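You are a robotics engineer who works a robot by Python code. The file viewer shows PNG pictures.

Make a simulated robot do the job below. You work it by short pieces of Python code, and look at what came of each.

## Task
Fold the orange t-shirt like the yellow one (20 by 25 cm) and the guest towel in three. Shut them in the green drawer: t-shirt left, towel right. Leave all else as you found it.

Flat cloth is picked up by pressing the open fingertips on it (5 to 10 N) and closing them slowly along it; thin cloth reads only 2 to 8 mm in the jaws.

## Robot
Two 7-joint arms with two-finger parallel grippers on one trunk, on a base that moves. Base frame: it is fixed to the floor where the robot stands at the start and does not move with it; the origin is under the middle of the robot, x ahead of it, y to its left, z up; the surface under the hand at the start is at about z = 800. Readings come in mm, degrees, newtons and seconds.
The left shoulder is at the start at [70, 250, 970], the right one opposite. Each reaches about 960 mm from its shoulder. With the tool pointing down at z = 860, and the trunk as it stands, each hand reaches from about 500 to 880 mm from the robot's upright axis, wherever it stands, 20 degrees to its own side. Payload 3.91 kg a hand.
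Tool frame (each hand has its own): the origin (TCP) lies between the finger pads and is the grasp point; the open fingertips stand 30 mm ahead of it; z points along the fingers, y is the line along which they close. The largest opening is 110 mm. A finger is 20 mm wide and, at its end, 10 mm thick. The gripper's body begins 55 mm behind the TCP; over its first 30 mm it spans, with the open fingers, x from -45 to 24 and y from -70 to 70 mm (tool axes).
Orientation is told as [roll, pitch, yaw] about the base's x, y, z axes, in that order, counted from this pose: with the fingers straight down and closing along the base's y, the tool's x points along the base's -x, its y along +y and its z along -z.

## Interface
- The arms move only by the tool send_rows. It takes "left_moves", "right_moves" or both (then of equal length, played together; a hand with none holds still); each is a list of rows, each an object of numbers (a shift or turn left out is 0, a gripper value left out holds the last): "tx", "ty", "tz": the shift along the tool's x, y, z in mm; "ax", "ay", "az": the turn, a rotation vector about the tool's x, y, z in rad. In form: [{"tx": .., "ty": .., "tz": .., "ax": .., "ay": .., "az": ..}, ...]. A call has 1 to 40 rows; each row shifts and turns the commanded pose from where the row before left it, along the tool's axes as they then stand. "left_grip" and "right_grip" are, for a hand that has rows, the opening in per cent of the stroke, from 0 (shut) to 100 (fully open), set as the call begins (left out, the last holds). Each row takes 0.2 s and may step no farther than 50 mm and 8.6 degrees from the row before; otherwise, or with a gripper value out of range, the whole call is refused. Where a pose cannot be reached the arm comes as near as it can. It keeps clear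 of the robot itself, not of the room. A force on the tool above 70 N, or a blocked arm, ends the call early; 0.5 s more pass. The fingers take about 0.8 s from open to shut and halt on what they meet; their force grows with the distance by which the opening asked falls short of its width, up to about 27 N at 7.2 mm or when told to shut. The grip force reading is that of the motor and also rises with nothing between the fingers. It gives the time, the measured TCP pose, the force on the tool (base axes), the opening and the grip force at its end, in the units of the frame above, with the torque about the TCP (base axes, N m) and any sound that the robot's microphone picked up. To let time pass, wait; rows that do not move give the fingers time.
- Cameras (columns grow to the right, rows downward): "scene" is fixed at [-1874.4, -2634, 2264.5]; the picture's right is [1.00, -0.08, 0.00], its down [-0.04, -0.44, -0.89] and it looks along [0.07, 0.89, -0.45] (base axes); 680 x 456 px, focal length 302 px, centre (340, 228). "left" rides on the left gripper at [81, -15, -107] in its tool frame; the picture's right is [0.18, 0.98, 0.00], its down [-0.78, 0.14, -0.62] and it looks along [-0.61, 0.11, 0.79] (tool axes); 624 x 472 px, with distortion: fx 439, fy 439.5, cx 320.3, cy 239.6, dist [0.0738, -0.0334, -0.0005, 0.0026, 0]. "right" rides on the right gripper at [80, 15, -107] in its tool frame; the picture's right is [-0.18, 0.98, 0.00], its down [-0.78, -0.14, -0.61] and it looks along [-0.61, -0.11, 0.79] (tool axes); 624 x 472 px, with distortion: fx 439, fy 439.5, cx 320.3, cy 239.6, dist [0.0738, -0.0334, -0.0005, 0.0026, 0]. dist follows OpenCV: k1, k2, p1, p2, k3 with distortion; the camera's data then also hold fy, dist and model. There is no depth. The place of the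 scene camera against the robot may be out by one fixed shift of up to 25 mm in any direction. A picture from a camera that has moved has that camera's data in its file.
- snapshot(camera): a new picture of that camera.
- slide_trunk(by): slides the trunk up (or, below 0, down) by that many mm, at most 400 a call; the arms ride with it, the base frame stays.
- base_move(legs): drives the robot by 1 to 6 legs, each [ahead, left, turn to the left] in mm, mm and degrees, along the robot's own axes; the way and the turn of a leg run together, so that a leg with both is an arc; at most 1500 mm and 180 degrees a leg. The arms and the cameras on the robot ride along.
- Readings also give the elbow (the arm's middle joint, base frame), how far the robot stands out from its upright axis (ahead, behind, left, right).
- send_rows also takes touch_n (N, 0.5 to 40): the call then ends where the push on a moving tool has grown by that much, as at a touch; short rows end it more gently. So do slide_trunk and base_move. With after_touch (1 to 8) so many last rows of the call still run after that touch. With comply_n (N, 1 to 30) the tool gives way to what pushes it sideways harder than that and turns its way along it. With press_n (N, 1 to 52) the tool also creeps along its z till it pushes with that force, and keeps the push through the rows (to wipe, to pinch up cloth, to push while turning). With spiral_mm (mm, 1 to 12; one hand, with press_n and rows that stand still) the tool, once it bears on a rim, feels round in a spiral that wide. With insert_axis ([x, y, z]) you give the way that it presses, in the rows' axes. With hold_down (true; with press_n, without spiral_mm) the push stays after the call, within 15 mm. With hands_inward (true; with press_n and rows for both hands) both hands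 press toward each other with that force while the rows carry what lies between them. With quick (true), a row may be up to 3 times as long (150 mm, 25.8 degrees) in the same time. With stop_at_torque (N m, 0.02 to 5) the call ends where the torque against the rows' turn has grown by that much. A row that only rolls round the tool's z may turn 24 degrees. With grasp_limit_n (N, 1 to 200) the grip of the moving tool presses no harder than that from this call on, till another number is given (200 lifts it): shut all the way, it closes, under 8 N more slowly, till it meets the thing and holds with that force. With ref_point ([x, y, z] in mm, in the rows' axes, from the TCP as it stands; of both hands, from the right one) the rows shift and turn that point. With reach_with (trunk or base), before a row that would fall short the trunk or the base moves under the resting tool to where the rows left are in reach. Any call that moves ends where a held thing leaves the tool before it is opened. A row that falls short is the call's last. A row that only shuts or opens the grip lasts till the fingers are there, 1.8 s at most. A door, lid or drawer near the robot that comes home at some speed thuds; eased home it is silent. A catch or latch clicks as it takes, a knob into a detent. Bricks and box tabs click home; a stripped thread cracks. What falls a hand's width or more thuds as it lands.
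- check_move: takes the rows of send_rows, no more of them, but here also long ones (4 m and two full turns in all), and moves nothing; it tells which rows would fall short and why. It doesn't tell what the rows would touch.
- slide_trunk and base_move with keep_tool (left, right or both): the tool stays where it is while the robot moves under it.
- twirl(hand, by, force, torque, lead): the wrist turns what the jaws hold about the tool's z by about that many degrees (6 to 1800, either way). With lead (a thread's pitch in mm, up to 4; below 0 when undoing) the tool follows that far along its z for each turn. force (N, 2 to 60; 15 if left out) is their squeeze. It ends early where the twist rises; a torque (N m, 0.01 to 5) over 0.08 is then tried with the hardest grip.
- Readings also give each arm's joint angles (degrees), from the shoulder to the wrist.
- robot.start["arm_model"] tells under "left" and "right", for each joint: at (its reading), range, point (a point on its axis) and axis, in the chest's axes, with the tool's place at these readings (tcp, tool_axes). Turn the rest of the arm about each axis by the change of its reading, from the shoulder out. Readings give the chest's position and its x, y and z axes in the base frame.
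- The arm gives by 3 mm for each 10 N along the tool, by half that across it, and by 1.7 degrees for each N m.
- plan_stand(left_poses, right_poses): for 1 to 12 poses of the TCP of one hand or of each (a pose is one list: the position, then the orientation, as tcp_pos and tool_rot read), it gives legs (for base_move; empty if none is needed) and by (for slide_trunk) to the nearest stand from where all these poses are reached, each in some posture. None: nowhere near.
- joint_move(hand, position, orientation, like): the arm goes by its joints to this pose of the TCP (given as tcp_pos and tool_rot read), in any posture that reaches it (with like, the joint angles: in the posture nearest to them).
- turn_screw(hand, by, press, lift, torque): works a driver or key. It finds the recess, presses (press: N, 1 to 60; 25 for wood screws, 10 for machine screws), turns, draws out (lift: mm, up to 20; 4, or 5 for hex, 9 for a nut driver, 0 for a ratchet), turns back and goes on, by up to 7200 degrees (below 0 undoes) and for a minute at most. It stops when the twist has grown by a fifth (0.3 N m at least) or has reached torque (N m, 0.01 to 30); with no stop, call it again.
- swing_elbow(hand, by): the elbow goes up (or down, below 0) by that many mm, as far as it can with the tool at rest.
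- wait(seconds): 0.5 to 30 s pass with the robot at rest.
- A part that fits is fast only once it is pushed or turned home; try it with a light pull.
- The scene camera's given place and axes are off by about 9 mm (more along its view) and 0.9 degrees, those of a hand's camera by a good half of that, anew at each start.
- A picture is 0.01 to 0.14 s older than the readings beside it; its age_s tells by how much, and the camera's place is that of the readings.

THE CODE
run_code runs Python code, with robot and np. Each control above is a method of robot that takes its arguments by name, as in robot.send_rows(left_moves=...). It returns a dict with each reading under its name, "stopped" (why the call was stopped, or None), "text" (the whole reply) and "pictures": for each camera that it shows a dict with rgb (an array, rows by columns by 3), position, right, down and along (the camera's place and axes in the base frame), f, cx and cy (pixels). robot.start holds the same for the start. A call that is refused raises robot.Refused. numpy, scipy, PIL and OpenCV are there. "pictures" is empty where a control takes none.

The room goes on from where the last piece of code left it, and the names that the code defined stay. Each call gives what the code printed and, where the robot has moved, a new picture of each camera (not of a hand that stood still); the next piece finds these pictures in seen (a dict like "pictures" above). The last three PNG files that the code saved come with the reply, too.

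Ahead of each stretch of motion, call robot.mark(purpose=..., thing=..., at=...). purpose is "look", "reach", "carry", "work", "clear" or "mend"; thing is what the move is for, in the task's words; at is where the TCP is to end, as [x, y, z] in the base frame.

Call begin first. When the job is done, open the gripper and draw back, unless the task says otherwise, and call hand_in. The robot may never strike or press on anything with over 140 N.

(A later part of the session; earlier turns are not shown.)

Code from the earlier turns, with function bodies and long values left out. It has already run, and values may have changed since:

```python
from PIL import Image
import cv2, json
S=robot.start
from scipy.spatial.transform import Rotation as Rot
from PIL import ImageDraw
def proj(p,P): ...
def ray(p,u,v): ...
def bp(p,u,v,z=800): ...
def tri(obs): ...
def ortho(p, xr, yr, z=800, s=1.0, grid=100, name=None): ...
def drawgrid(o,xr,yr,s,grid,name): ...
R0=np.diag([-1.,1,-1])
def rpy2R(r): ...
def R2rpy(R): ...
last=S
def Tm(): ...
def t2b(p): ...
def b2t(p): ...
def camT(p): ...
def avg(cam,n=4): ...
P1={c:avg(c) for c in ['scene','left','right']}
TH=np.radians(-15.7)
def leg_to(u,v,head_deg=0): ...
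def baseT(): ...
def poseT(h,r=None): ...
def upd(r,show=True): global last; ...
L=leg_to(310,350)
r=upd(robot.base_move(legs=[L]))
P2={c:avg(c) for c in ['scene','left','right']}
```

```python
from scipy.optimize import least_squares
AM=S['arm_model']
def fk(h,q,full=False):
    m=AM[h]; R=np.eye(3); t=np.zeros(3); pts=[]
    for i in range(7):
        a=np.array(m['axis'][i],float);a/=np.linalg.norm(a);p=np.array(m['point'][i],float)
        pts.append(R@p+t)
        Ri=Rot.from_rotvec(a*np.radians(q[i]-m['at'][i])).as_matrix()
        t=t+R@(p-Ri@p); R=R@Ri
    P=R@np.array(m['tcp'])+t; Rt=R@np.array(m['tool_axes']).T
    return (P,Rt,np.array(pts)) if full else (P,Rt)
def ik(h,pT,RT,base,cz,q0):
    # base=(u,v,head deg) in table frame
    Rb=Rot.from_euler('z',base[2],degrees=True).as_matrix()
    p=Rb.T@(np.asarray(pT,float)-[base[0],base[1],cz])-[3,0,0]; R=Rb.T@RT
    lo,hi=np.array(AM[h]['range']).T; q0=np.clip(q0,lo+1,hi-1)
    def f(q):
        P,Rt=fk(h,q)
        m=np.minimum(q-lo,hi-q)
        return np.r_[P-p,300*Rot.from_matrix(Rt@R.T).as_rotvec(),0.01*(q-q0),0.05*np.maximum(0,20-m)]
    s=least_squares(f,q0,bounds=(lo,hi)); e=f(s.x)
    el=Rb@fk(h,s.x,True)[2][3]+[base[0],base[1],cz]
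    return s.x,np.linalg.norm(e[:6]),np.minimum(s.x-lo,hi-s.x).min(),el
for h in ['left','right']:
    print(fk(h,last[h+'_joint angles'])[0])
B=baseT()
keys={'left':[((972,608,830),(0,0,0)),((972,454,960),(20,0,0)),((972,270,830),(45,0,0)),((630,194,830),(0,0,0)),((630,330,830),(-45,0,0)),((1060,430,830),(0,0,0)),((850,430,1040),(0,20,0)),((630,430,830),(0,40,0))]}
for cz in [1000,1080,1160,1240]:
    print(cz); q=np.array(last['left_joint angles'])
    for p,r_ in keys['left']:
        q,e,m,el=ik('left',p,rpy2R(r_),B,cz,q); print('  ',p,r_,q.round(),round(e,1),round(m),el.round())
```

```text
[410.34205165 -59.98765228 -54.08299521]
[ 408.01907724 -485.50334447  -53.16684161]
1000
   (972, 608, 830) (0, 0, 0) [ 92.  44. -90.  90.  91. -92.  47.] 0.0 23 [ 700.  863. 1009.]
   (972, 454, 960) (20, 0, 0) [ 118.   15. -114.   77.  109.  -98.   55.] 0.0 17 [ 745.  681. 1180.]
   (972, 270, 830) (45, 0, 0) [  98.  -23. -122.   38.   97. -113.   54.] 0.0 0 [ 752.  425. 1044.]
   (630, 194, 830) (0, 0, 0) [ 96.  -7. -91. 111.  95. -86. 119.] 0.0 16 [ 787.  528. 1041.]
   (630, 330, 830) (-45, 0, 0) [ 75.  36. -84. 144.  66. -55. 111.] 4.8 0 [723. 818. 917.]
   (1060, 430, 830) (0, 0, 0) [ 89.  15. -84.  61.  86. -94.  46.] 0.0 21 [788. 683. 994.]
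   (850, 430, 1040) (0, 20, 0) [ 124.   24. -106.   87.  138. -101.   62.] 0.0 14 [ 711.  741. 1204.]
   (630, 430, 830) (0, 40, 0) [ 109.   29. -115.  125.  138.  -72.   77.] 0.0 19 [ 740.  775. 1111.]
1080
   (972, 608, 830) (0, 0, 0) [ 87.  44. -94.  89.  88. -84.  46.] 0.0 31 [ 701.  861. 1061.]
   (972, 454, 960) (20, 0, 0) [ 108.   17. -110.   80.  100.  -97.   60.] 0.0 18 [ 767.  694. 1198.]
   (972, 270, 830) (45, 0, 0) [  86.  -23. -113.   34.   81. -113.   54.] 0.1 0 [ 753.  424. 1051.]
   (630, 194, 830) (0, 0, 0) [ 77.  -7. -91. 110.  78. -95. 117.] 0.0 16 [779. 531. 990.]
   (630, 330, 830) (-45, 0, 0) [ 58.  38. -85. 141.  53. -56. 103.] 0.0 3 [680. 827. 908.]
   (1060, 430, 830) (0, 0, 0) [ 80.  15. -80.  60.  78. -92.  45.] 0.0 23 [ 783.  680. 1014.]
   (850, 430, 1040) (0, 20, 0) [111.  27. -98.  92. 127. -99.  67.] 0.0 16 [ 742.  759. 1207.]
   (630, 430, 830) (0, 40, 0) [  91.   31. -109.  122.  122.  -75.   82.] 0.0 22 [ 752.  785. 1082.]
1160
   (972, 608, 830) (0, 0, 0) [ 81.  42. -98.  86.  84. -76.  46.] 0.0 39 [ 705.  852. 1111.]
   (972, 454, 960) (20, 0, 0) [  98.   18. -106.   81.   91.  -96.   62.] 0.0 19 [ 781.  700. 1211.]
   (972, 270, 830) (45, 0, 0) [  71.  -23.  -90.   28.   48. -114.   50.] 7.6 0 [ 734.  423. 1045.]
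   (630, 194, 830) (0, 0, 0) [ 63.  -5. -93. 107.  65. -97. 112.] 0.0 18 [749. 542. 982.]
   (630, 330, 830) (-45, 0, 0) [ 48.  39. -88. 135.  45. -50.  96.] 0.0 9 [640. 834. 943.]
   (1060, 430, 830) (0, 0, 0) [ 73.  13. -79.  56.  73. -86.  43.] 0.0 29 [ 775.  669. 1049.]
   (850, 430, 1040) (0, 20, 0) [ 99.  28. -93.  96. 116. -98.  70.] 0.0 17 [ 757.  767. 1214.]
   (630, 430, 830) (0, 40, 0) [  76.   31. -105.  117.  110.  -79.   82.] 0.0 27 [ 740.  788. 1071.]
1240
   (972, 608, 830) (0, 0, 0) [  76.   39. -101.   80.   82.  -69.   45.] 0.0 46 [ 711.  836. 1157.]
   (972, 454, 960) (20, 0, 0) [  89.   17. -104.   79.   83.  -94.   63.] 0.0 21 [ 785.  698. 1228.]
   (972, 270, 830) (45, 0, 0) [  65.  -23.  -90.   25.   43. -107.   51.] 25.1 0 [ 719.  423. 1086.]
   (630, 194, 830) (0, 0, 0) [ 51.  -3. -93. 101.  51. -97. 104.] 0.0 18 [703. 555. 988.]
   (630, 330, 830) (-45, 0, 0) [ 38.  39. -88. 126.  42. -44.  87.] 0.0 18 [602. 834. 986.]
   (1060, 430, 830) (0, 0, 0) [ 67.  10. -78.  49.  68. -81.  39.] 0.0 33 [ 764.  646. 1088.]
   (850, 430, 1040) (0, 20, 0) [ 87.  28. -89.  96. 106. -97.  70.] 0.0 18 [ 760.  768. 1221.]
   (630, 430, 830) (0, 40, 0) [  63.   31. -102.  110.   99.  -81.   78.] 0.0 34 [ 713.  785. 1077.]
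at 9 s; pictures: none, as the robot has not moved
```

```python
from scipy.interpolate import CubicSpline, PchipInterpolator
from scipy.spatial.transform import Slerp
cmd={}
def sync(hs=('left','right')):
    for h in hs: cmd[h]=poseT(h)
def asR(r): 
    r=np.asarray(r,float); return r if r.shape==(3,3) else rpy2R(r)
def mkpath(h,wps,start=None):
    p0,Rs=start or cmd[h]
    P=np.array([p0]+[np.asarray(w[0],float) for w in wps]); Rl=[Rs]+[asR(w[1]) for w in wps]
    return P,Rot.from_matrix(np.array(Rl))
def plan(wl=None,wr=None,step=40,astep=7,n=None,ease=True,knots=None):
    W={h:w for h,w in (('left',wl),('right',wr)) if w is not None}
    paths={h:mkpath(h,w) for h,w in W.items()}
    seg={h:np.maximum(np.maximum(np.linalg.norm(np.diff(P,axis=0),axis=1)/step,np.degrees((R[1:]*R[:-1].inv()).magnitude())/astep),1e-3) for h,(P,R) in paths.items()}
    if len(seg)==2 and len(seg['left'])==len(seg['right']):
        m=np.maximum(seg['left'],seg['right']); seg={h:m for h in seg}
    tot=max(s.sum() for s in seg.values())
    N=n or max(1,int(np.ceil(tot*(1.2 if ease else 1))))
    while True:
        t=np.arange(1,N+1)/N
        if ease and N>3:
            w=np.minimum(1,np.minimum(np.arange(N)+0.8,N-np.arange(N)-0.3)/2.2); t=np.cumsum(w)/w.sum()
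        t=np.clip(t,0,1);out={};ok=True
        for h,(P,R) in paths.items():
            k=np.r_[0,np.cumsum(seg[h])]/seg[h].sum(); k[-1]=1
            ps=PchipInterpolator(k,P)(t) if len(P)>2 else P[0]+np.outer(t,P[1]-P[0])
            Rs=Slerp(k,R)(t).as_matrix()
            out[h]=list(zip(ps,Rs))
            for r in torows(h,out[h]):
                if np.linalg.norm([r['tx'],r['ty'],r['tz']])>49 or np.degrees(np.linalg.norm([r['ax'],r['ay'],r['az']]))>8.4: ok=False
        if ok: return out
        N+=1
def torows(h,poses):
    p,R=cmd[h];rows=[]
    for q,Q in poses:
        t=R.T@(q-p);a=Rot.from_matrix(R.T@Q).as_rotvec()
        rows.append(dict(tx=float(t[0]),ty=float(t[1]),tz=float(t[2]),ax=float(a[0]),ay=float(a[1]),az=float(a[2])));p,R=q,Q
    return rows
def chk(pl):
    r=robot.check_move(**{h+'_moves':torows(h,v) for h,v in pl.items()}); print('check:',r['text']); return r
def run(pl,gl=None,gr=None,show=True,hold=0,**kw):
    a={h+'_moves':torows(h,v+[v[-1]]*hold) for h,v in pl.items()}
    if gl is not None:a['left_grip']=gl
    if gr is not None:a['right_grip']=gr
    r=upd(robot.send_rows(**a,**kw),show)
    for h,v in pl.items():
        cmd[h]=v[-1]
        if r['stopped'] or 'press_n' in kw or 'comply_n' in kw or np.linalg.norm(poseT(h)[0]-v[-1][0])>6: sync([h])
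    extra=[l for l in r['text'].split('\n') if not any(l.startswith(k) for k in ['time','left_','right_','trunk travel','robot x','stands out','chest '])]
    if extra: print('  note:',extra)
    return r
def mark(purpose,thing,p): robot.mark(purpose=purpose,thing=thing,at=[float(x) for x in t2b(p).round()])
mark('reach','orange t-shirt, left sleeve and hem corner',[982,603,890])
upd(robot.slide_trunk(by=-240)); sync()
P3={c:avg(c) for c in ['left','right']}
pl=plan([((982,603,895),(0,0,0))],[((625,510,895),(0,0,0))])
print(len(pl['left'])); c=chk(pl)
```

```text
t 12.3 stopped: None baseT [324.6 352.1  -0.9] chest z 1131.2
  left [ 738.8  280.1 1072.7] [-0.1  0.4 -1.4] F [0.2 0.1 0.4] gap 109.9 gf 0.0 q [101, 10, -80, 108, 104, -97, 100]
  right [ 727.9 -145.7 1072.1] [ 0.   0.7 -1.2] F [-0.1 -0.   0.1] gap 109.9 gf 0.0 q [149, 87, -129, 117, 102, -107, 30]
21
check: every row is in reach
at 12 s; pictures: scene, right, left
```

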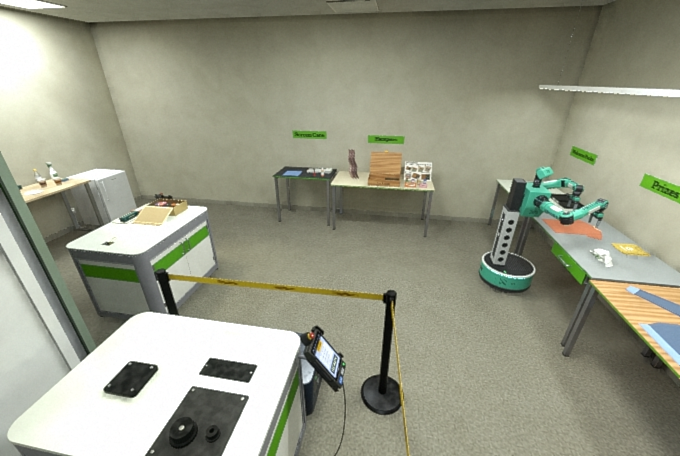

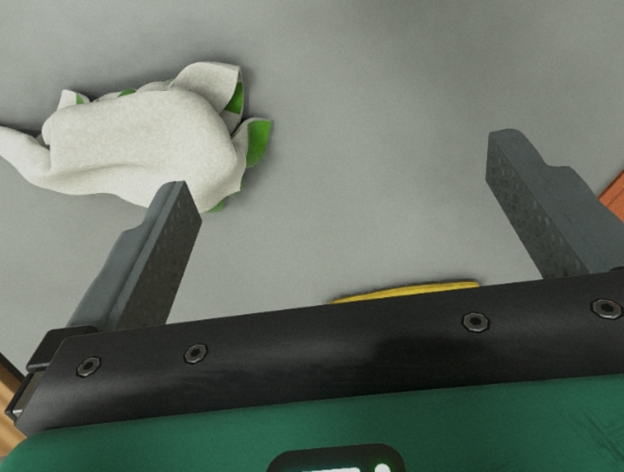

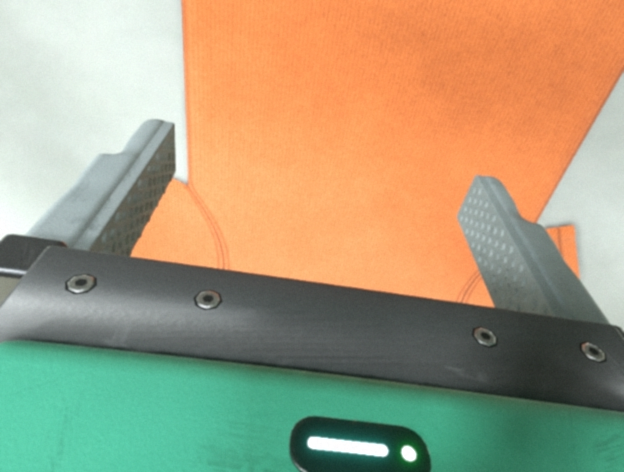

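```python
run(pl,gl=35,gr=30)
def local(h,name,z=802,half=110,s=4,p=None,ctr=None):
    p=p or avg(h); t,R=poseT(h); c=t if ctr is None else ctr
    xr=(round(c[0]-half*0.7),round(c[0]+half));yr=(round(c[1]-half),round(c[1]+half))
    o=ortho(p,xr,yr,z=z,s=s)
    g=last[h+'_finger_gap']/2
    for sg in (-1,1):
        pts=np.array([t+R@np.array([a,sg*b,30]) for a,b in [(-10,g),(10,g),(10,g+10),(-10,g+10)]])
        px=np.stack([(yr[1]-pts[:,1])*s,(xr[1]-pts[:,0])*s],-1).astype(np.int32)
        cv2.polylines(o,[px],True,(255,0,255),1)
    drawgrid(o,xr,yr,s,20,name); return p
P4={'left':local('left','a.png'),'right':local('right','b.png')}
```

```text
t 17.7 stopped: None baseT [324.6 352.1  -0.9] chest z 1128.3
  left [981.3 603.7 894.5] [-0.4  0.  -0.4] F [0.2 0.3 0. ] gap 38.9 gf 0.0 q [85, 44, -89, 88, 87, -87, 46]
  right [624.8 511.5 893.8] [-0.3  0.  -0. ] F [-0.  -0.2 -0.3] gap 32.9 gf 0.1 q [111, -14, -109, 110, 102, -62, 117]
  note: ["left joints allow a turn about the tool's z of: [210.0, -120.0]", "right joints allow a turn about the tool's z of: [60.0, -290.0]"]
at 18 s; pictures: scene, right, left, a.png, b.png
```

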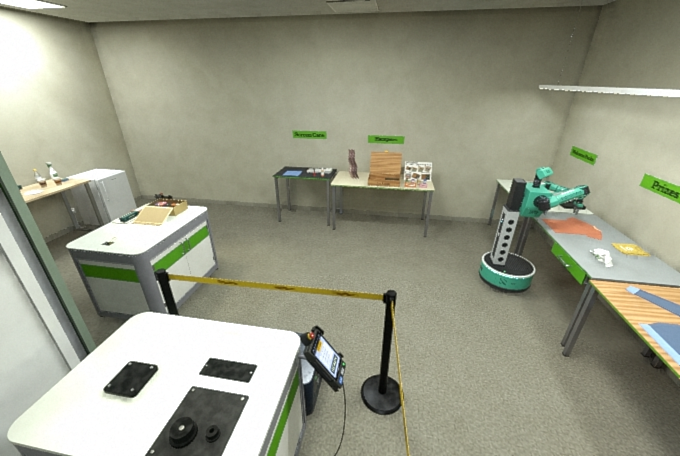

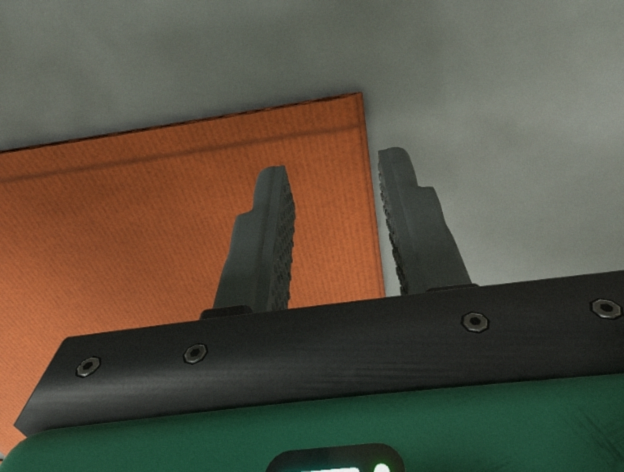

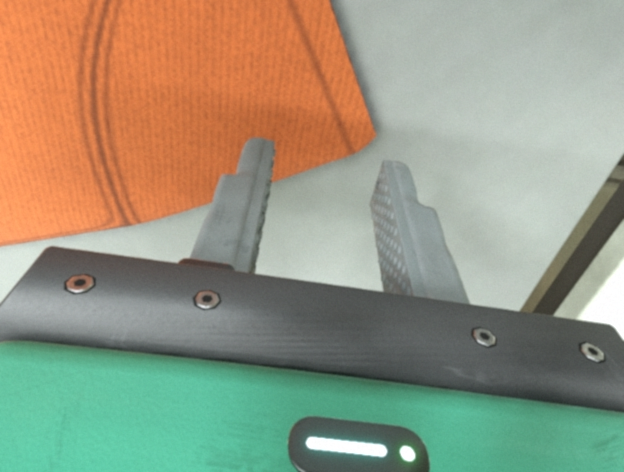

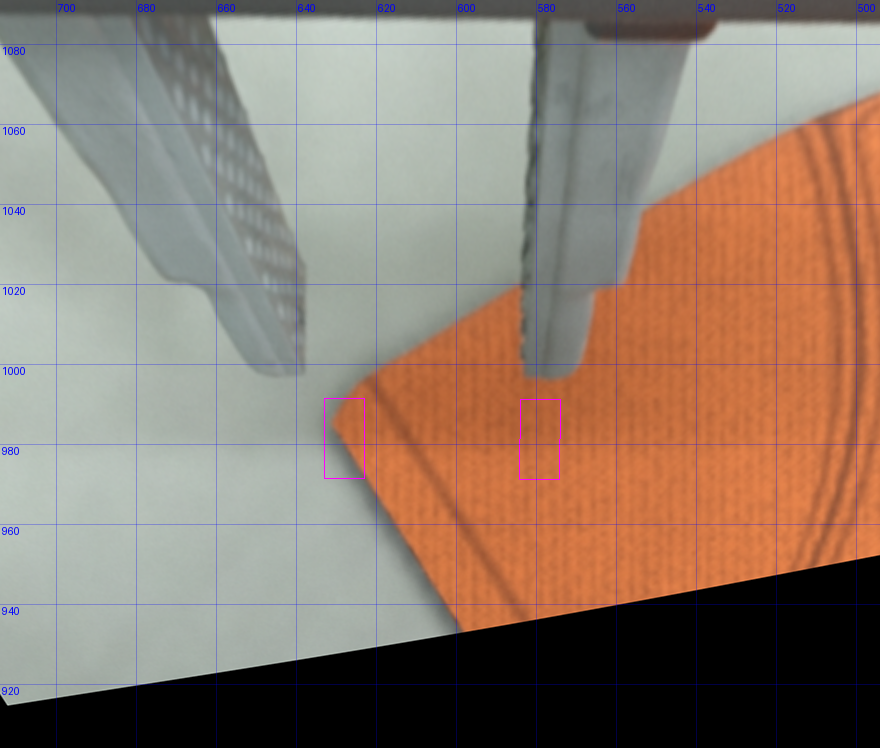

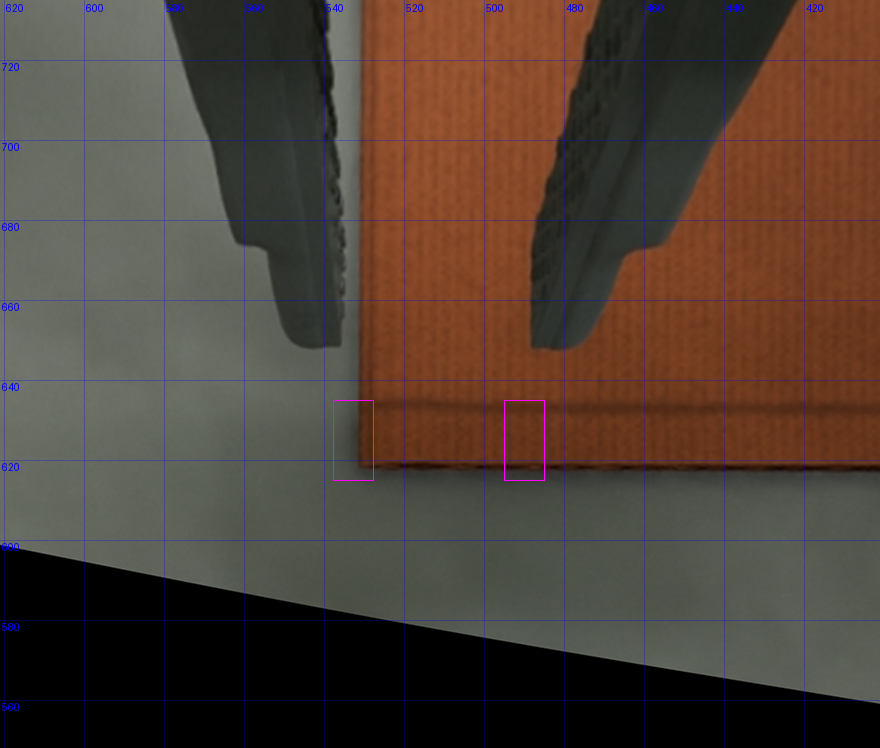

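```python
def crop(p,box,s=6,name=None,grid=10,pts=None):
    x0,y0,x1,y1=box
    I=Image.fromarray(p['rgb'][y0:y1,x0:x1]).resize(((x1-x0)*s,(y1-y0)*s),Image.BICUBIC);D=ImageDraw.Draw(I,'RGBA')
    if grid:
        for x in range(-(-x0//grid)*grid,x1,grid):
            D.line([((x-x0+.5)*s,0),((x-x0+.5)*s,I.height)],fill=(0,0,255,50));D.text(((x-x0+.5)*s+1,0),str(x),fill=(0,0,255,255))
        for y in range(-(-y0//grid)*grid,y1,grid):
            D.line([(0,(y-y0+.5)*s),(I.width,(y-y0+.5)*s)],fill=(0,0,255,50));D.text((0,(y-y0+.5)*s),str(y),fill=(0,0,255,255))
    if pts is not None:
        for u,v in pts:
            a,b=(u-x0+.5)*s,(v-y0+.5)*s; D.ellipse([a-3,b-3,a+3,b+3],outline=(255,0,0,255))
    if name: I.save(name)
    return I
def toolcam(p,t,R):
    q=dict(p); q['position']=R.T@(p['position']-t)
    for k in ['right','down','along']: q[k]=R.T@p[k]
    return q
TC={h:toolcam(P4[h],*poseT(h)) for h in ['left','right']}
def tips(g): return np.array([[a,sg*g/2,30] for sg in(-1,1) for a in (10,-10)])
def stack(Is,name,vert=True):
    W=max(i.width for i in Is) if vert else sum(i.width for i in Is);H=sum(i.height for i in Is) if vert else max(i.height for i in Is)
    O=Image.new('RGB',(W,H));o=0
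    for i in Is:
        O.paste(i,(0,o) if vert else (o,0));o+=i.height if vert else i.width
    O.save(name)
for h,n in (('left','a.png'),('right','b.png')):
    print(h,TC[h]['position'].round(1),proj(TC[h],tips(109.9)).round(1),proj(TC[h],tips(last[h+'_finger_gap'])).round(1))
    stack([crop(P2[h],(140,110,520,240),4,pts=proj(TC[h],tips(109.9))),crop(P4[h],(140,110,520,240),4,pts=proj(TC[h],tips(last[h+'_finger_gap'])))],n)
```

```text
left [  81.3  -14.8 -107.4] [[162.1 134.5]
 [164.5 186. ]
 [475.6 185.7]
 [454.9 229.8]] [[269.2 152.6]
 [263.4 201.2]
 [379.2 170.6]
 [365.3 216.5]]
right [  79.4   14.5 -108.1] [[163.7 180.1]
 [184.4 224.7]
 [478.7 127.9]
 [476.1 180.3]] [[268.3 163.4]
 [281.5 210.2]
 [361.7 148. ]
 [368.1 197. ]]
at 18 s; pictures: a.png, b.png
```

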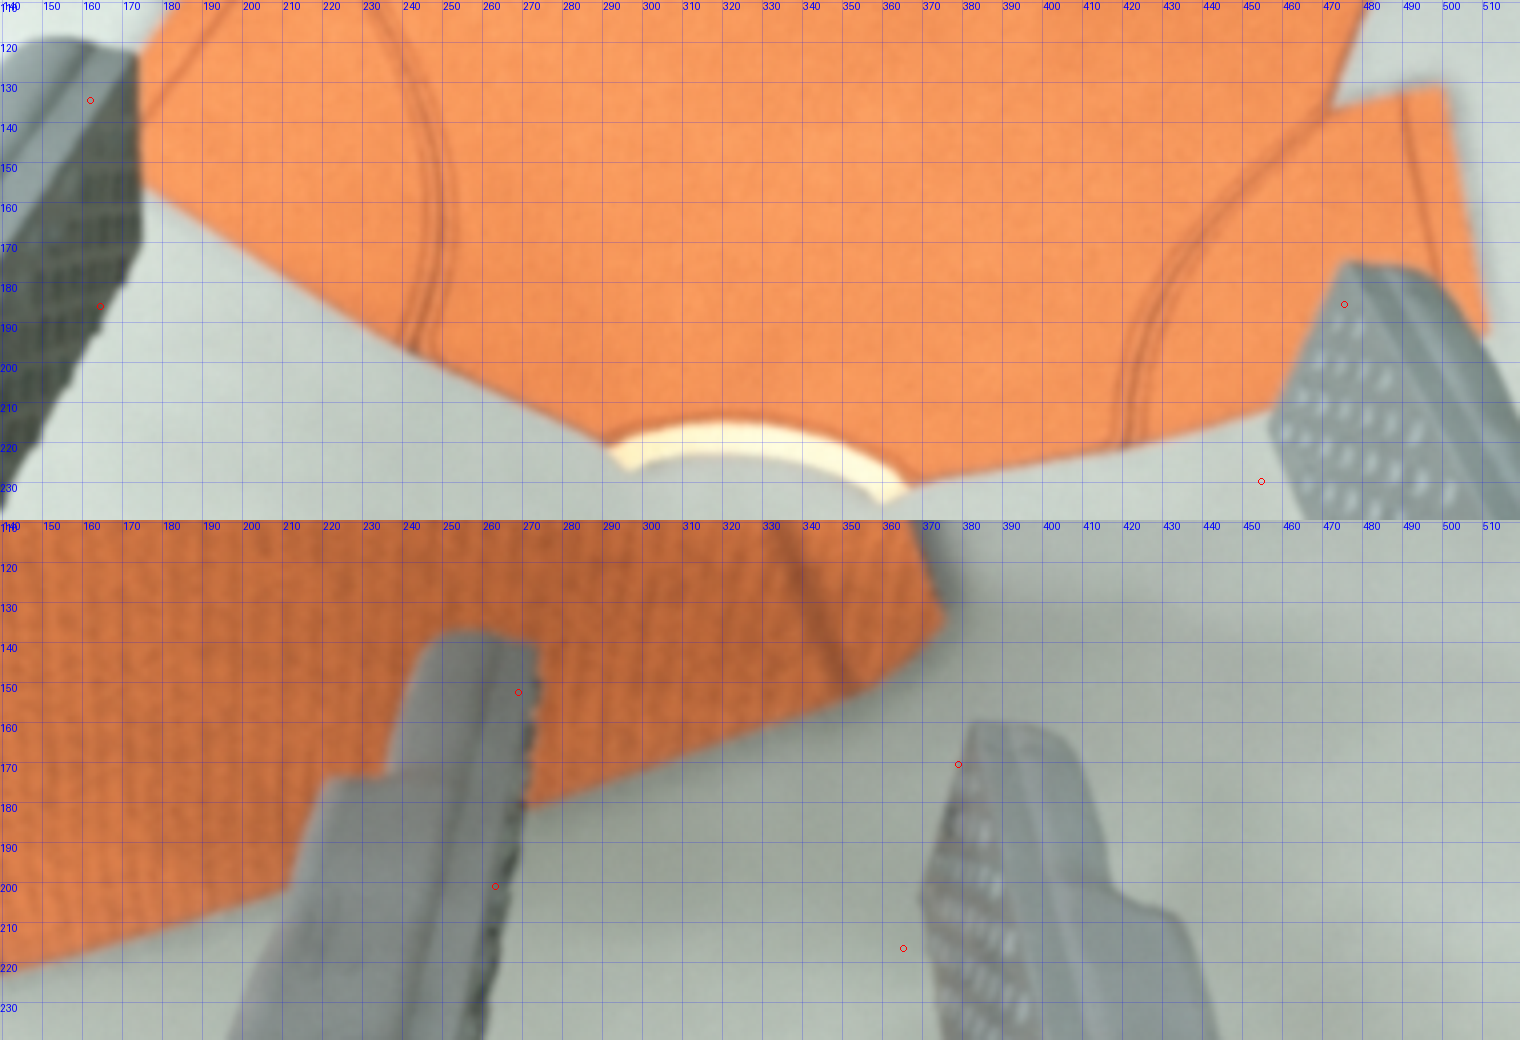

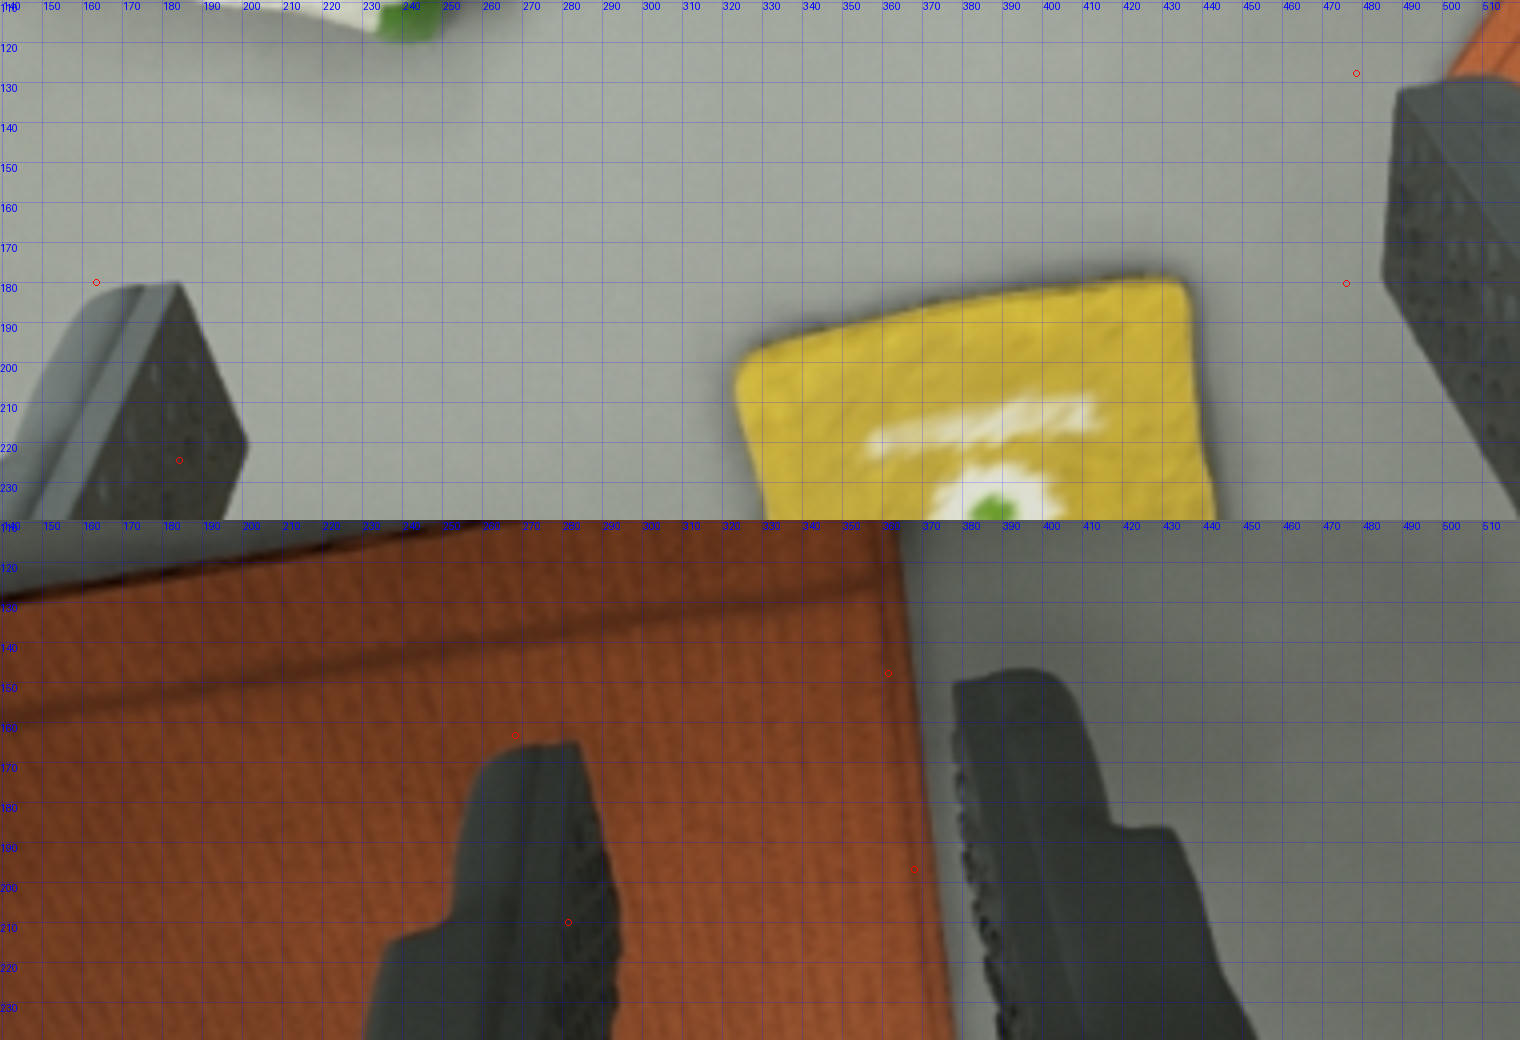

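```python
Rfix=Rot.from_euler('z',1.2,degrees=True).as_matrix()
def rotcam(p,M):
    q=dict(p)
    for k in ['position','right','down','along']: q[k]=M@p[k]
    return q
P1n={c:rotcam(P1[c],Rfix) for c in P1}
P0={c:camT(S['pictures'][c]) for c in ['left','right']}
def corr(p,x):
    M=np.array([p['right'],p['down'],p['along']]).T
    q=dict(p); q['position']=p['position']+M@x[:3]
    M2=M@Rot.from_rotvec(np.radians(x[3:6])).as_matrix()
    q['right'],q['down'],q['along']=M2.T; return q
obs=[]
def ob(name,h,key,p,pt,z=800,pold=None): obs.append((name,h,key,p,proj(pold or p,[pt[0],pt[1],z])))
for n,pt in dict(LA=(905,534.3),LS=(887.9,571.4),RA=(904.3,172.9),RS=(887.1,138.6),LSh=(1065,505),LT=(988.6,633.6)).items(): ob(n,'left','2l',P2['left'],pt)
for n,pt in dict(RA=(902.9,161.4),RS=(888.6,125.7),TA=(751.4,-473.6),TB=(740.7,-460)).items(): ob(n,'right','2r',P2['right'],pt)
for n,pt in dict(TA=(740,-495.8),TB=(730,-480)).items(): ob(n,'right','1r',P1n['right'],pt,pold=P1['right'])
for n,pt in dict(LT=(985,631),LSh=(1061,509)).items(): ob(n,'left','4l',P4['left'],pt,802)
ob('LH','right','4r',P4['right'],(618,531),802)
for n,pt in dict(RH=(614,155),RS=(888,114)).items(): ob(n,'left','1l',P1n['left'],pt,pold=P1['left'])
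obs.append(('RA','left','3l',P3['left'],np.array([188.,183])))
obs.append(('LS','left','3l',P3['left'],np.array([575.,225])))
edge=[('right','0r',P0['right'],(0,92)),('right','0r',P0['right'],(623,147)),('left','1l',P1n['left'],(140,4)),('left','1l',P1n['left'],(610,225))]
ft={'left':[(109.9,[(174,123),(175.3,170),(475.3,175),(456.7,216.5)]),(38.9,[(274,141),None,(382.5,159.7),(369,203.5)])],
    'right':[(109.9,[(184.3,180.3),(201.3,221),(488.7,132),(485,179)]),(32.9,[(284,165),(295,209),(377.7,150),None])]}
names=sorted({o[0] for o in obs});keysP=sorted({o[2] for o in obs})
X0=np.array([np.mean([bp(o[3],*o[4],804) for o in obs if o[0]==n],0) for n in names])
def unpack(x):
    return {'left':x[:6],'right':x[6:12]},x[12:16],x[16:16+3*len(names)].reshape(-1,3),x[16+3*len(names):].reshape(-1,3)
def res(x):
    C,g,X,D=unpack(x);r=[]
    for n,h,k,p,uv in obs:
        q=corr(p,C[h]);q['position']=q['position']+D[keysP.index(k)]
        r+=list((proj(q,X[names.index(n)])-uv)/1.0)
    for h in ft:
        q=corr(TC[h],C[h])
        for gap,pts in ft[h]:
            T=np.array([[a*(10+g[0]),sg*(gap+g[1]+g[2]*(gap-35)/75)/2,30+g[3]] for sg in(-1,1) for a in (1,-1)])
            for t,uv in zip(T,pts):
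                if uv is not None: r+=list((proj(q,t)-uv)/1.0)
        r+=list(C[h][:3]/3)+list(C[h][3:]/0.4)
    r+=list(g/[1.5,2,3,1.0])
    for n,xx in zip(names,X): r.append((xx[2]-(804 if n[0]!='T' else 815))/(2 if n[0]!='T' else 15))
    i=names.index
    r.append((X[i('LH')][1]-X[i('LA')][1])/3);r.append((X[i('RH')][1]-X[i('RA')][1])/3);r.append((X[i('RH')][0]-X[i('LH')][0])/3)
    r+=list(D.ravel()/2.5)
    return np.array(r)
s=least_squares(res,np.r_[np.zeros(16),X0.ravel(),np.zeros(3*len(keysP))])
CC,g,X,D=unpack(s.x);print({k:v.round(2) for k,v in CC.items()},g.round(1),s.cost)
for n,xx in zip(names,X):print(n,xx.round(1))
print(dict(zip(keysP,D.round(1).tolist())));print(res(s.x).round(1))
```

```text
{'left': array([-0.39,  5.13, -3.22,  0.01, -0.41, -0.47]), 'right': array([-6.97, -0.58, -3.47, -0.4 ,  0.58, -0.07])} [-0.6  0.5 -2.   0.1] 20.4091614702922
LA [905.9 527.8 804.2]
LH [615.7 526.9 804.1]
LS [889.6 565.4 804.6]
LSh [1068.6  501.4  802.7]
LT [988.6 627.  804.1]
RA [906.  165.6 802.9]
RH [615.2 164.4 803.8]
RS [891.4 129.8 803. ]
TA [ 757.4 -479.2  795.6]
TB [ 745.7 -463.4  798.9]
{'1l': [-0.6, 0.9, -0.5], '1r': [0.8, 2.0, 0.0], '2l': [-1.7, -0.4, 1.5], '2r': [0.8, 1.7, 3.1], '3l': [1.6, -1.9, 0.6], '4l': [-0.4, -2.9, 0.6], '4r': [-0.4, 0.6, -0.1]}
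[-0.1 -0.1  0.1  0.8  0.1 -1.4 -0.7  0.2  0.7  0.6  0.  -0.2  0.2  0.4
  0.6  0.1 -0.3  0.2 -0.1 -0.1  0.3 -0.   0.1  0.2 -0.   0.1 -0.2 -0.1
  0.  -0.   0.1  0.2  0.2 -0.4 -0.3  0.9 -0.1 -0.7 -0.4 -0.1 -0.4  0.9
 -0.2  0.  -0.9 -0.   0.7  0.   0.5  0.1  0.9 -0.7 -0.1  1.7 -1.1  0.
 -1.  -1.2 -0.3  0.4  0.1  0.6 -0.  -0.5  0.   0.1  0.2  0.1 -0.1 -1.2
 -0.4  0.1 -2.3 -0.2 -1.2 -1.   1.5 -0.2 -0.4  0.2 -0.7  0.1  0.1  0.
  0.3 -0.7  0.  -0.6 -0.1 -0.5 -1.3 -1.1 -0.3 -0.4 -0.2 -0.3  0.4 -0.2
  0.3  0.8  0.  -0.7 -0.2  0.6  0.3  0.7  1.3  0.6 -0.8  0.2 -0.2 -1.1
  0.2 -0.2  0.2 -0. ]
at 18 s; pictures: none, as the robot has not moved
```

```python
_avg=avg
def avg(cam,n=4):
    p=_avg(cam,n); return corr(p,CC[cam]) if cam in CC else p
for P in (P0,P1n,P2,P3,P4):
    for h in ('left','right'): P[h]=corr(P[h],CC[h])
def still(hs,n): return {h:[cmd[h]]*n for h in hs}
mark('reach','orange t-shirt, left sleeve and hem corner',[985,597,832])
run(plan([((985,597,840),(0,0,0))],[((630,501,840),(0,0,0))],step=25))
r=run(still(['left','right'],5),press_n=7)
```

```text
t 18.8 stopped: None baseT [324.7 352.1  -0.9] chest z 1129.9
  left [983.7 598.  839.7] [-0.4  0.1 -0.3] F [ 0.5 -0.2  0.7] gap 38.9 gf 0.0 q [81, 42, -91, 86, 84, -82, 46]
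  right [630.6 502.  839.4] [-0.3  0.1 -0. ] F [-0.1 -0.1 -0.1] gap 32.9 gf 0.1 q [105, -15, -114, 110, 95, -59, 119]
  note: ["left joints allow a turn about the tool's z of: [210.0, -120.0]", "right joints allow a turn about the tool's z of: [50.0, -290.0]"]
t 20.1 stopped: None baseT [324.6 352.1  -0.9] chest z 1130.1
  left [983.6 597.6 835.1] [-0.4  0.  -0.3] F [-0.8  0.5  6.8] gap 38.9 gf 0.1 q [81, 42, -91, 86, 84, -82, 46]
  right [629.5 501.8 830.9] [-0.4  0.   0. ] F [0.  0.7 7.8] gap 32.7 gf 0.1 q [104, -15, -115, 109, 94, -59, 119]
  note: ["left joints allow a turn about the tool's z of: [210.0, -120.0]", "right joints allow a turn about the tool's z of: [50.0, -290.0]"]
at 20 s; pictures: scene, right, left
```

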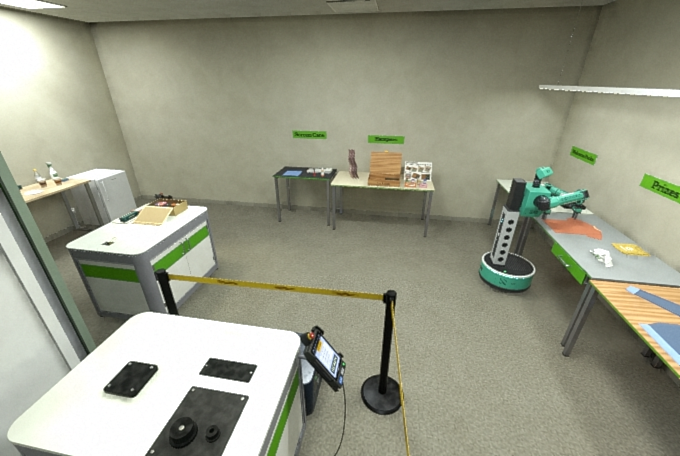

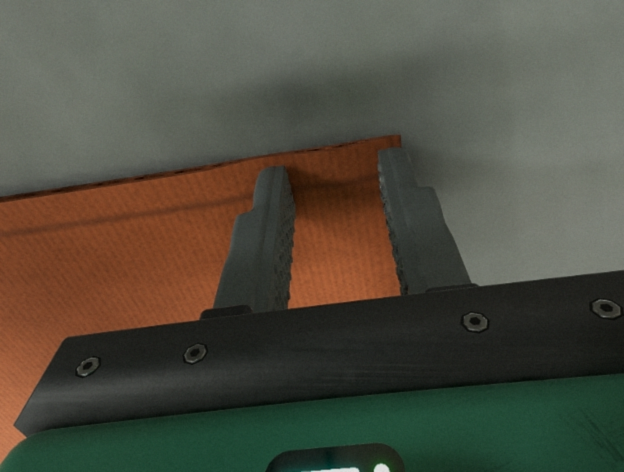

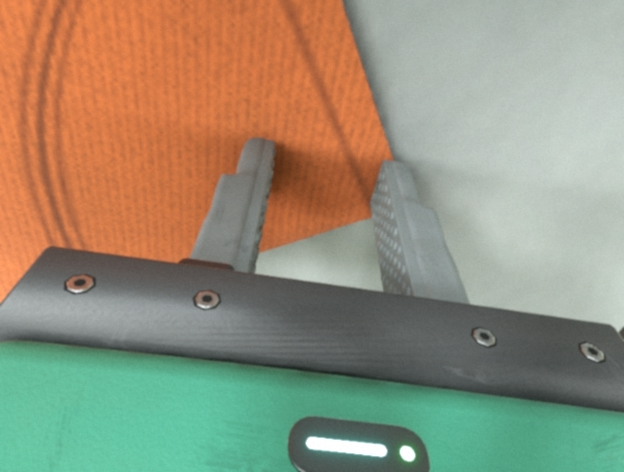

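```python
mark('work','orange t-shirt, pinch the left side',[984,597,834])
r=run(still(['left','right'],2),gl=24,gr=21,press_n=7,show=False)
r=run(still(['left','right'],2),gl=13,gr=13,press_n=7,show=False)
r=run(still(['left','right'],4),gl=0,gr=0,press_n=7)
```

```text
note: ["left joints allow a turn about the tool's z of: [210.0, -120.0]", "right joints allow a turn about the tool's z of: [50.0, -290.0]"]
  note: ["left joints allow a turn about the tool's z of: [210.0, -120.0]", "right joints allow a turn about the tool's z of: [50.0, -290.0]"]
t 27.9 stopped: None baseT [324.6 352.1  -0.9] chest z 1129.9
  left [984.  597.5 835.2] [-0.4 -0.1  0. ] F [-0.3 -0.3  7.1] gap 5.1 gf 3.4 q [81, 42, -91, 86, 84, -82, 46]
  right [629.5 501.8 831. ] [-0.2 -0.2  0. ] F [0.7 0.5 6.8] gap 5.1 gf 7.2 q [104, -15, -115, 110, 94, -59, 119]
  note: ["left joints allow a turn about the tool's z of: [210.0, -120.0]", "right joints allow a turn about the tool's z of: [50.0, -290.0]"]
at 28 s; pictures: scene, right, left
```

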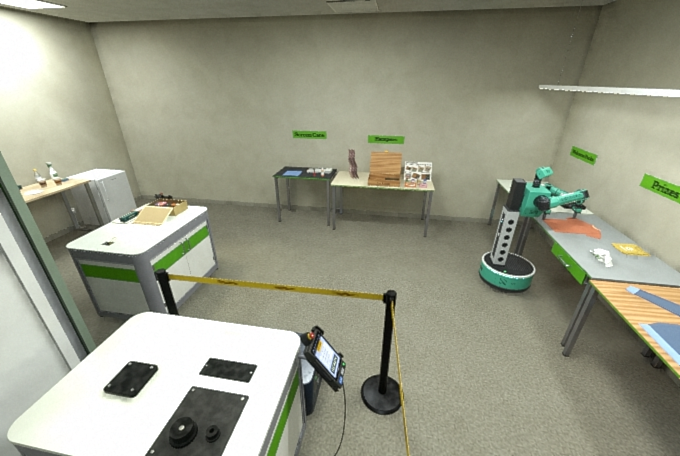

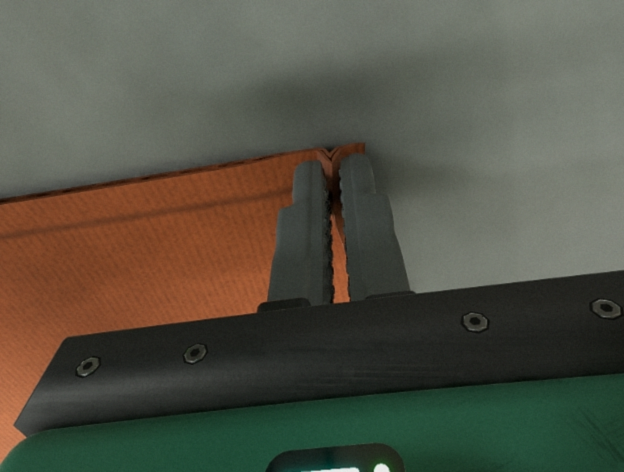

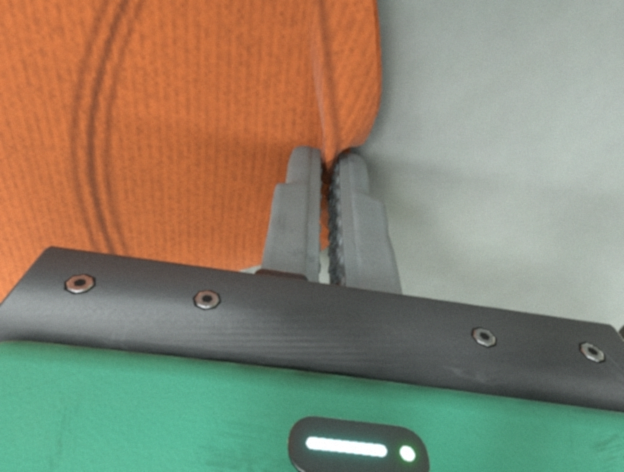

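```python
P5={h:avg(h) for h in ('left','right')}
r=robot.snapshot(camera='left'); print({k:v for k,v in r.items() if 'grasp' in k or 'gap' in k or k=='time'})
def O(p,xr,yr,z=804,s=3,grid=20):
    o=ortho(p,xr,yr,z=z,s=s); drawgrid(o,xr,yr,s,grid,'/tmp/t.png'); return Image.open('/tmp/t.png').copy()
stack([O(P4['left'],(920,1090),(460,680)),O(P5['left'],(920,1090),(460,680))],'a.png',False)
stack([O(P4['right'],(570,740),(380,600)),O(P5['right'],(570,740),(380,600))],'b.png',False)
```

```text
{}
at 28 s; pictures: a.png, t.png, b.png
```

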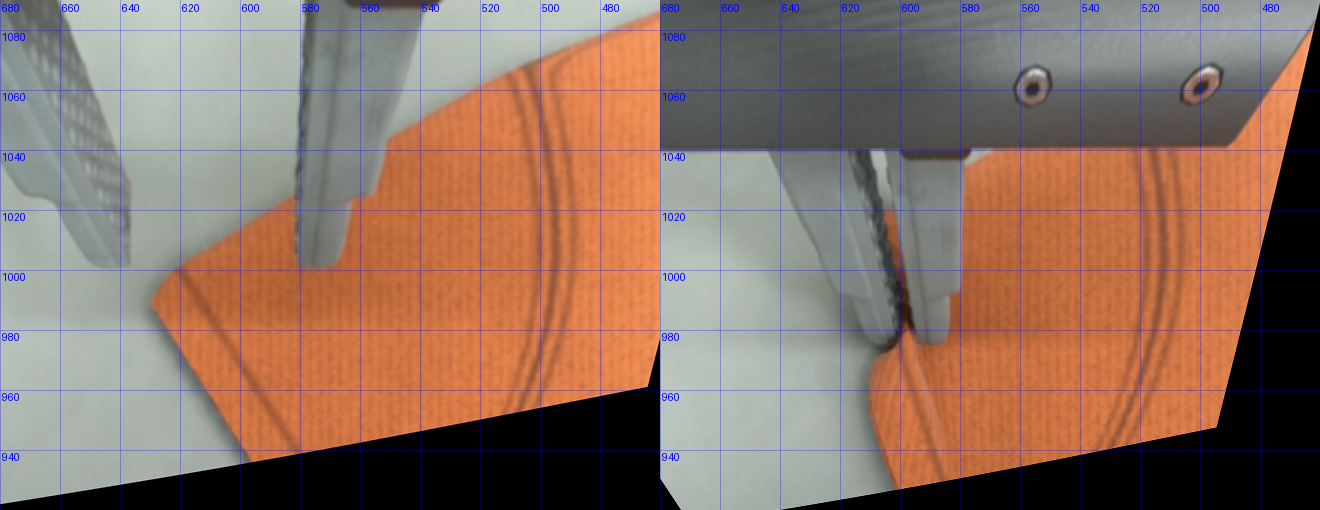

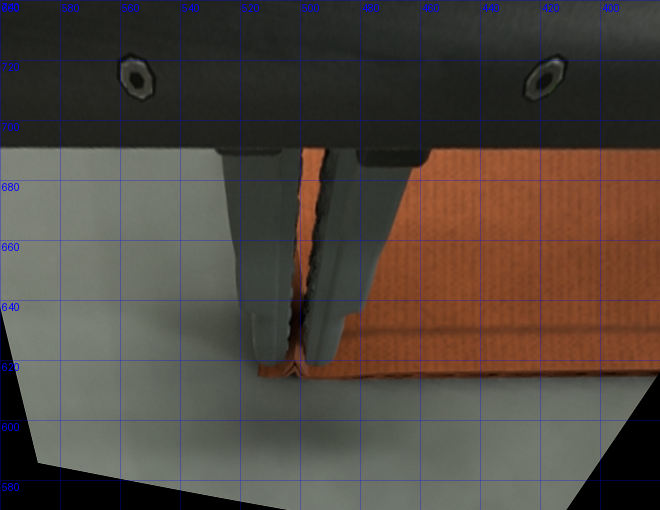

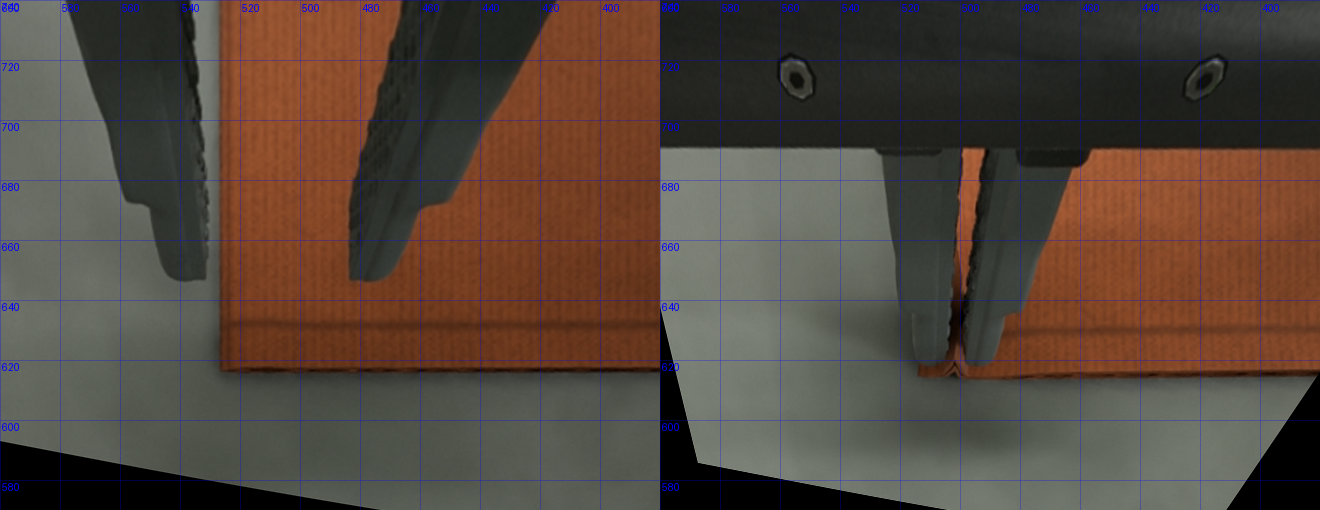

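```python
def tip(h):
    p,R=cmd[h]; return p+30*R[:,2]
def fromtip(t,r):
    R=asR(r); return (np.asarray(t,float)-30*R[:,2],R)
def ease(N,k=2.5):
    w=np.minimum(1,np.minimum(np.arange(N)+0.8,N-np.arange(N)-0.3)/k); return np.cumsum(w)/w.sum()
def arc(h,end,rend,H,N):
    t0=tip(h);end=np.asarray(end,float);sl=Slerp([0,1],Rot.from_matrix(np.array([cmd[h][1],asR(rend)])));out=[]
    for s in np.clip(ease(N),0,1):
        a=np.pi*s;c=(1-np.cos(a))/2
        t=t0+(end-t0)*c; t[2]=t0[2]+(end[2]-t0[2])*s+H*np.sin(a)
        out.append(fromtip(t,sl(s).as_matrix()))
    return out
_run=run
def run(pl,gl=None,gr=None,show=True,hold=0,**kw):
    a={h+'_moves':torows(h,v+[v[-1]]*hold) for h,v in pl.items()}
    if gl is not None:a['left_grip']=gl
    if gr is not None:a['right_grip']=gr
    r=upd(robot.send_rows(**a,**kw),show)
    for h,v in pl.items():
        cmd[h]=v[-1]
        if r['stopped'] or 'press_n' in kw or 'comply_n' in kw or np.linalg.norm(poseT(h)[0]-v[-1][0])>6: sync([h])
    extra=[l for l in r['text'].split('\n') if not any(l.startswith(k) for k in ['time','left_','right_','trunk travel','robot x','stands out','chest ','left joints allow','right joints allow'])]
    if extra: print('  note:',extra)
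    return r
print(tip('left'),tip('right'))
pl={'left':arc('left',(984,339,821),(25,0,0),100,20),'right':arc('right',(630,425,816),(35,0,0),28,20)}
c=chk(pl)
if 'every row is in reach' in c['text']:
    mark('work','orange t-shirt, fold the left side in',pl['left'][-1][0])
    run(pl)
```

```text
[984.0890276  597.26193725 805.20077677] [629.61269695 501.66040039 801.00036554]
check: every row is in reach
t 33.1 stopped: None baseT [324.6 352.1  -0.9] chest z 1127.0
  left [984.  327.3 844. ] [25.3  0.   0. ] F [0.2 0.6 1.2] gap 4.9 gf 3.0 q [85, -2, -101, 59, 80, -101, 63]
  right [629.7 407.6 836.5] [35.4  0.2  0.1] F [ 1.3 -0.3  0.6] gap 4.6 gf 7.0 q [93, 18, -119, 134, 45, -39, 135]
at 33 s; pictures: scene, right, left
```

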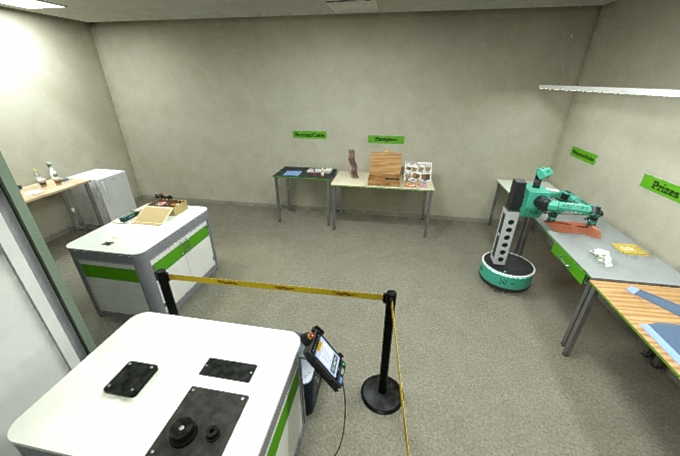

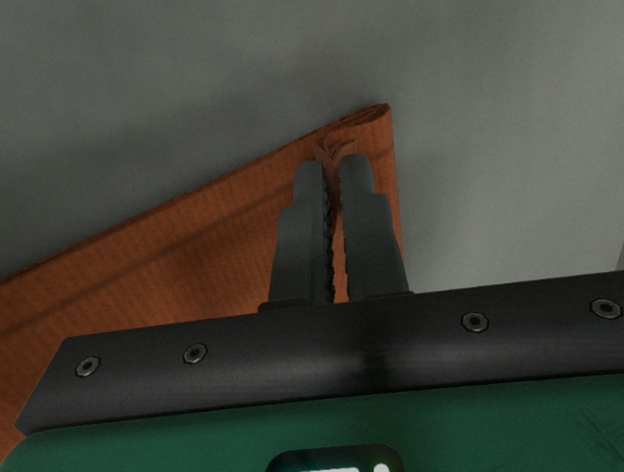

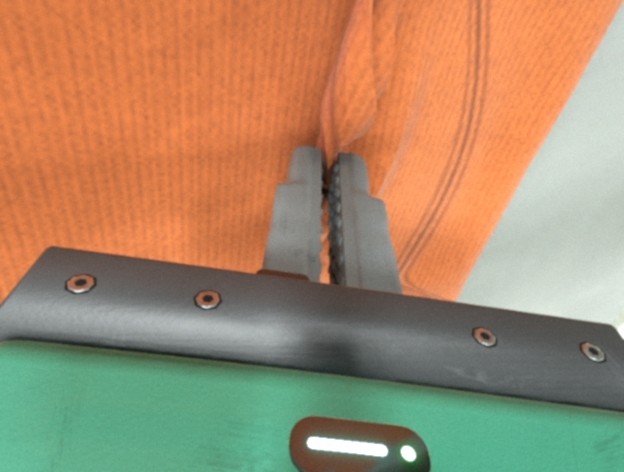

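```python
def O(p,xr,yr,z=804,s=3,grid=20):
    import io
    o=ortho(p,xr,yr,z=z,s=s); b=io.BytesIO(); b.name='x.png'; drawgrid(o,xr,yr,s,grid,b); b.seek(0); return Image.open(b).copy()
P6={h:avg(h) for h in ('left','right','scene')}
stack([O(P6['left'],(900,1070),(260,520),z=808),O(P6['right'],(570,740),(280,540),z=805)],'a.png',False)
O(P6['scene'],(500,1200),(0,700),s=1,grid=100).save('b.png')
```

```text
at 33 s; pictures: a.png, b.png
```

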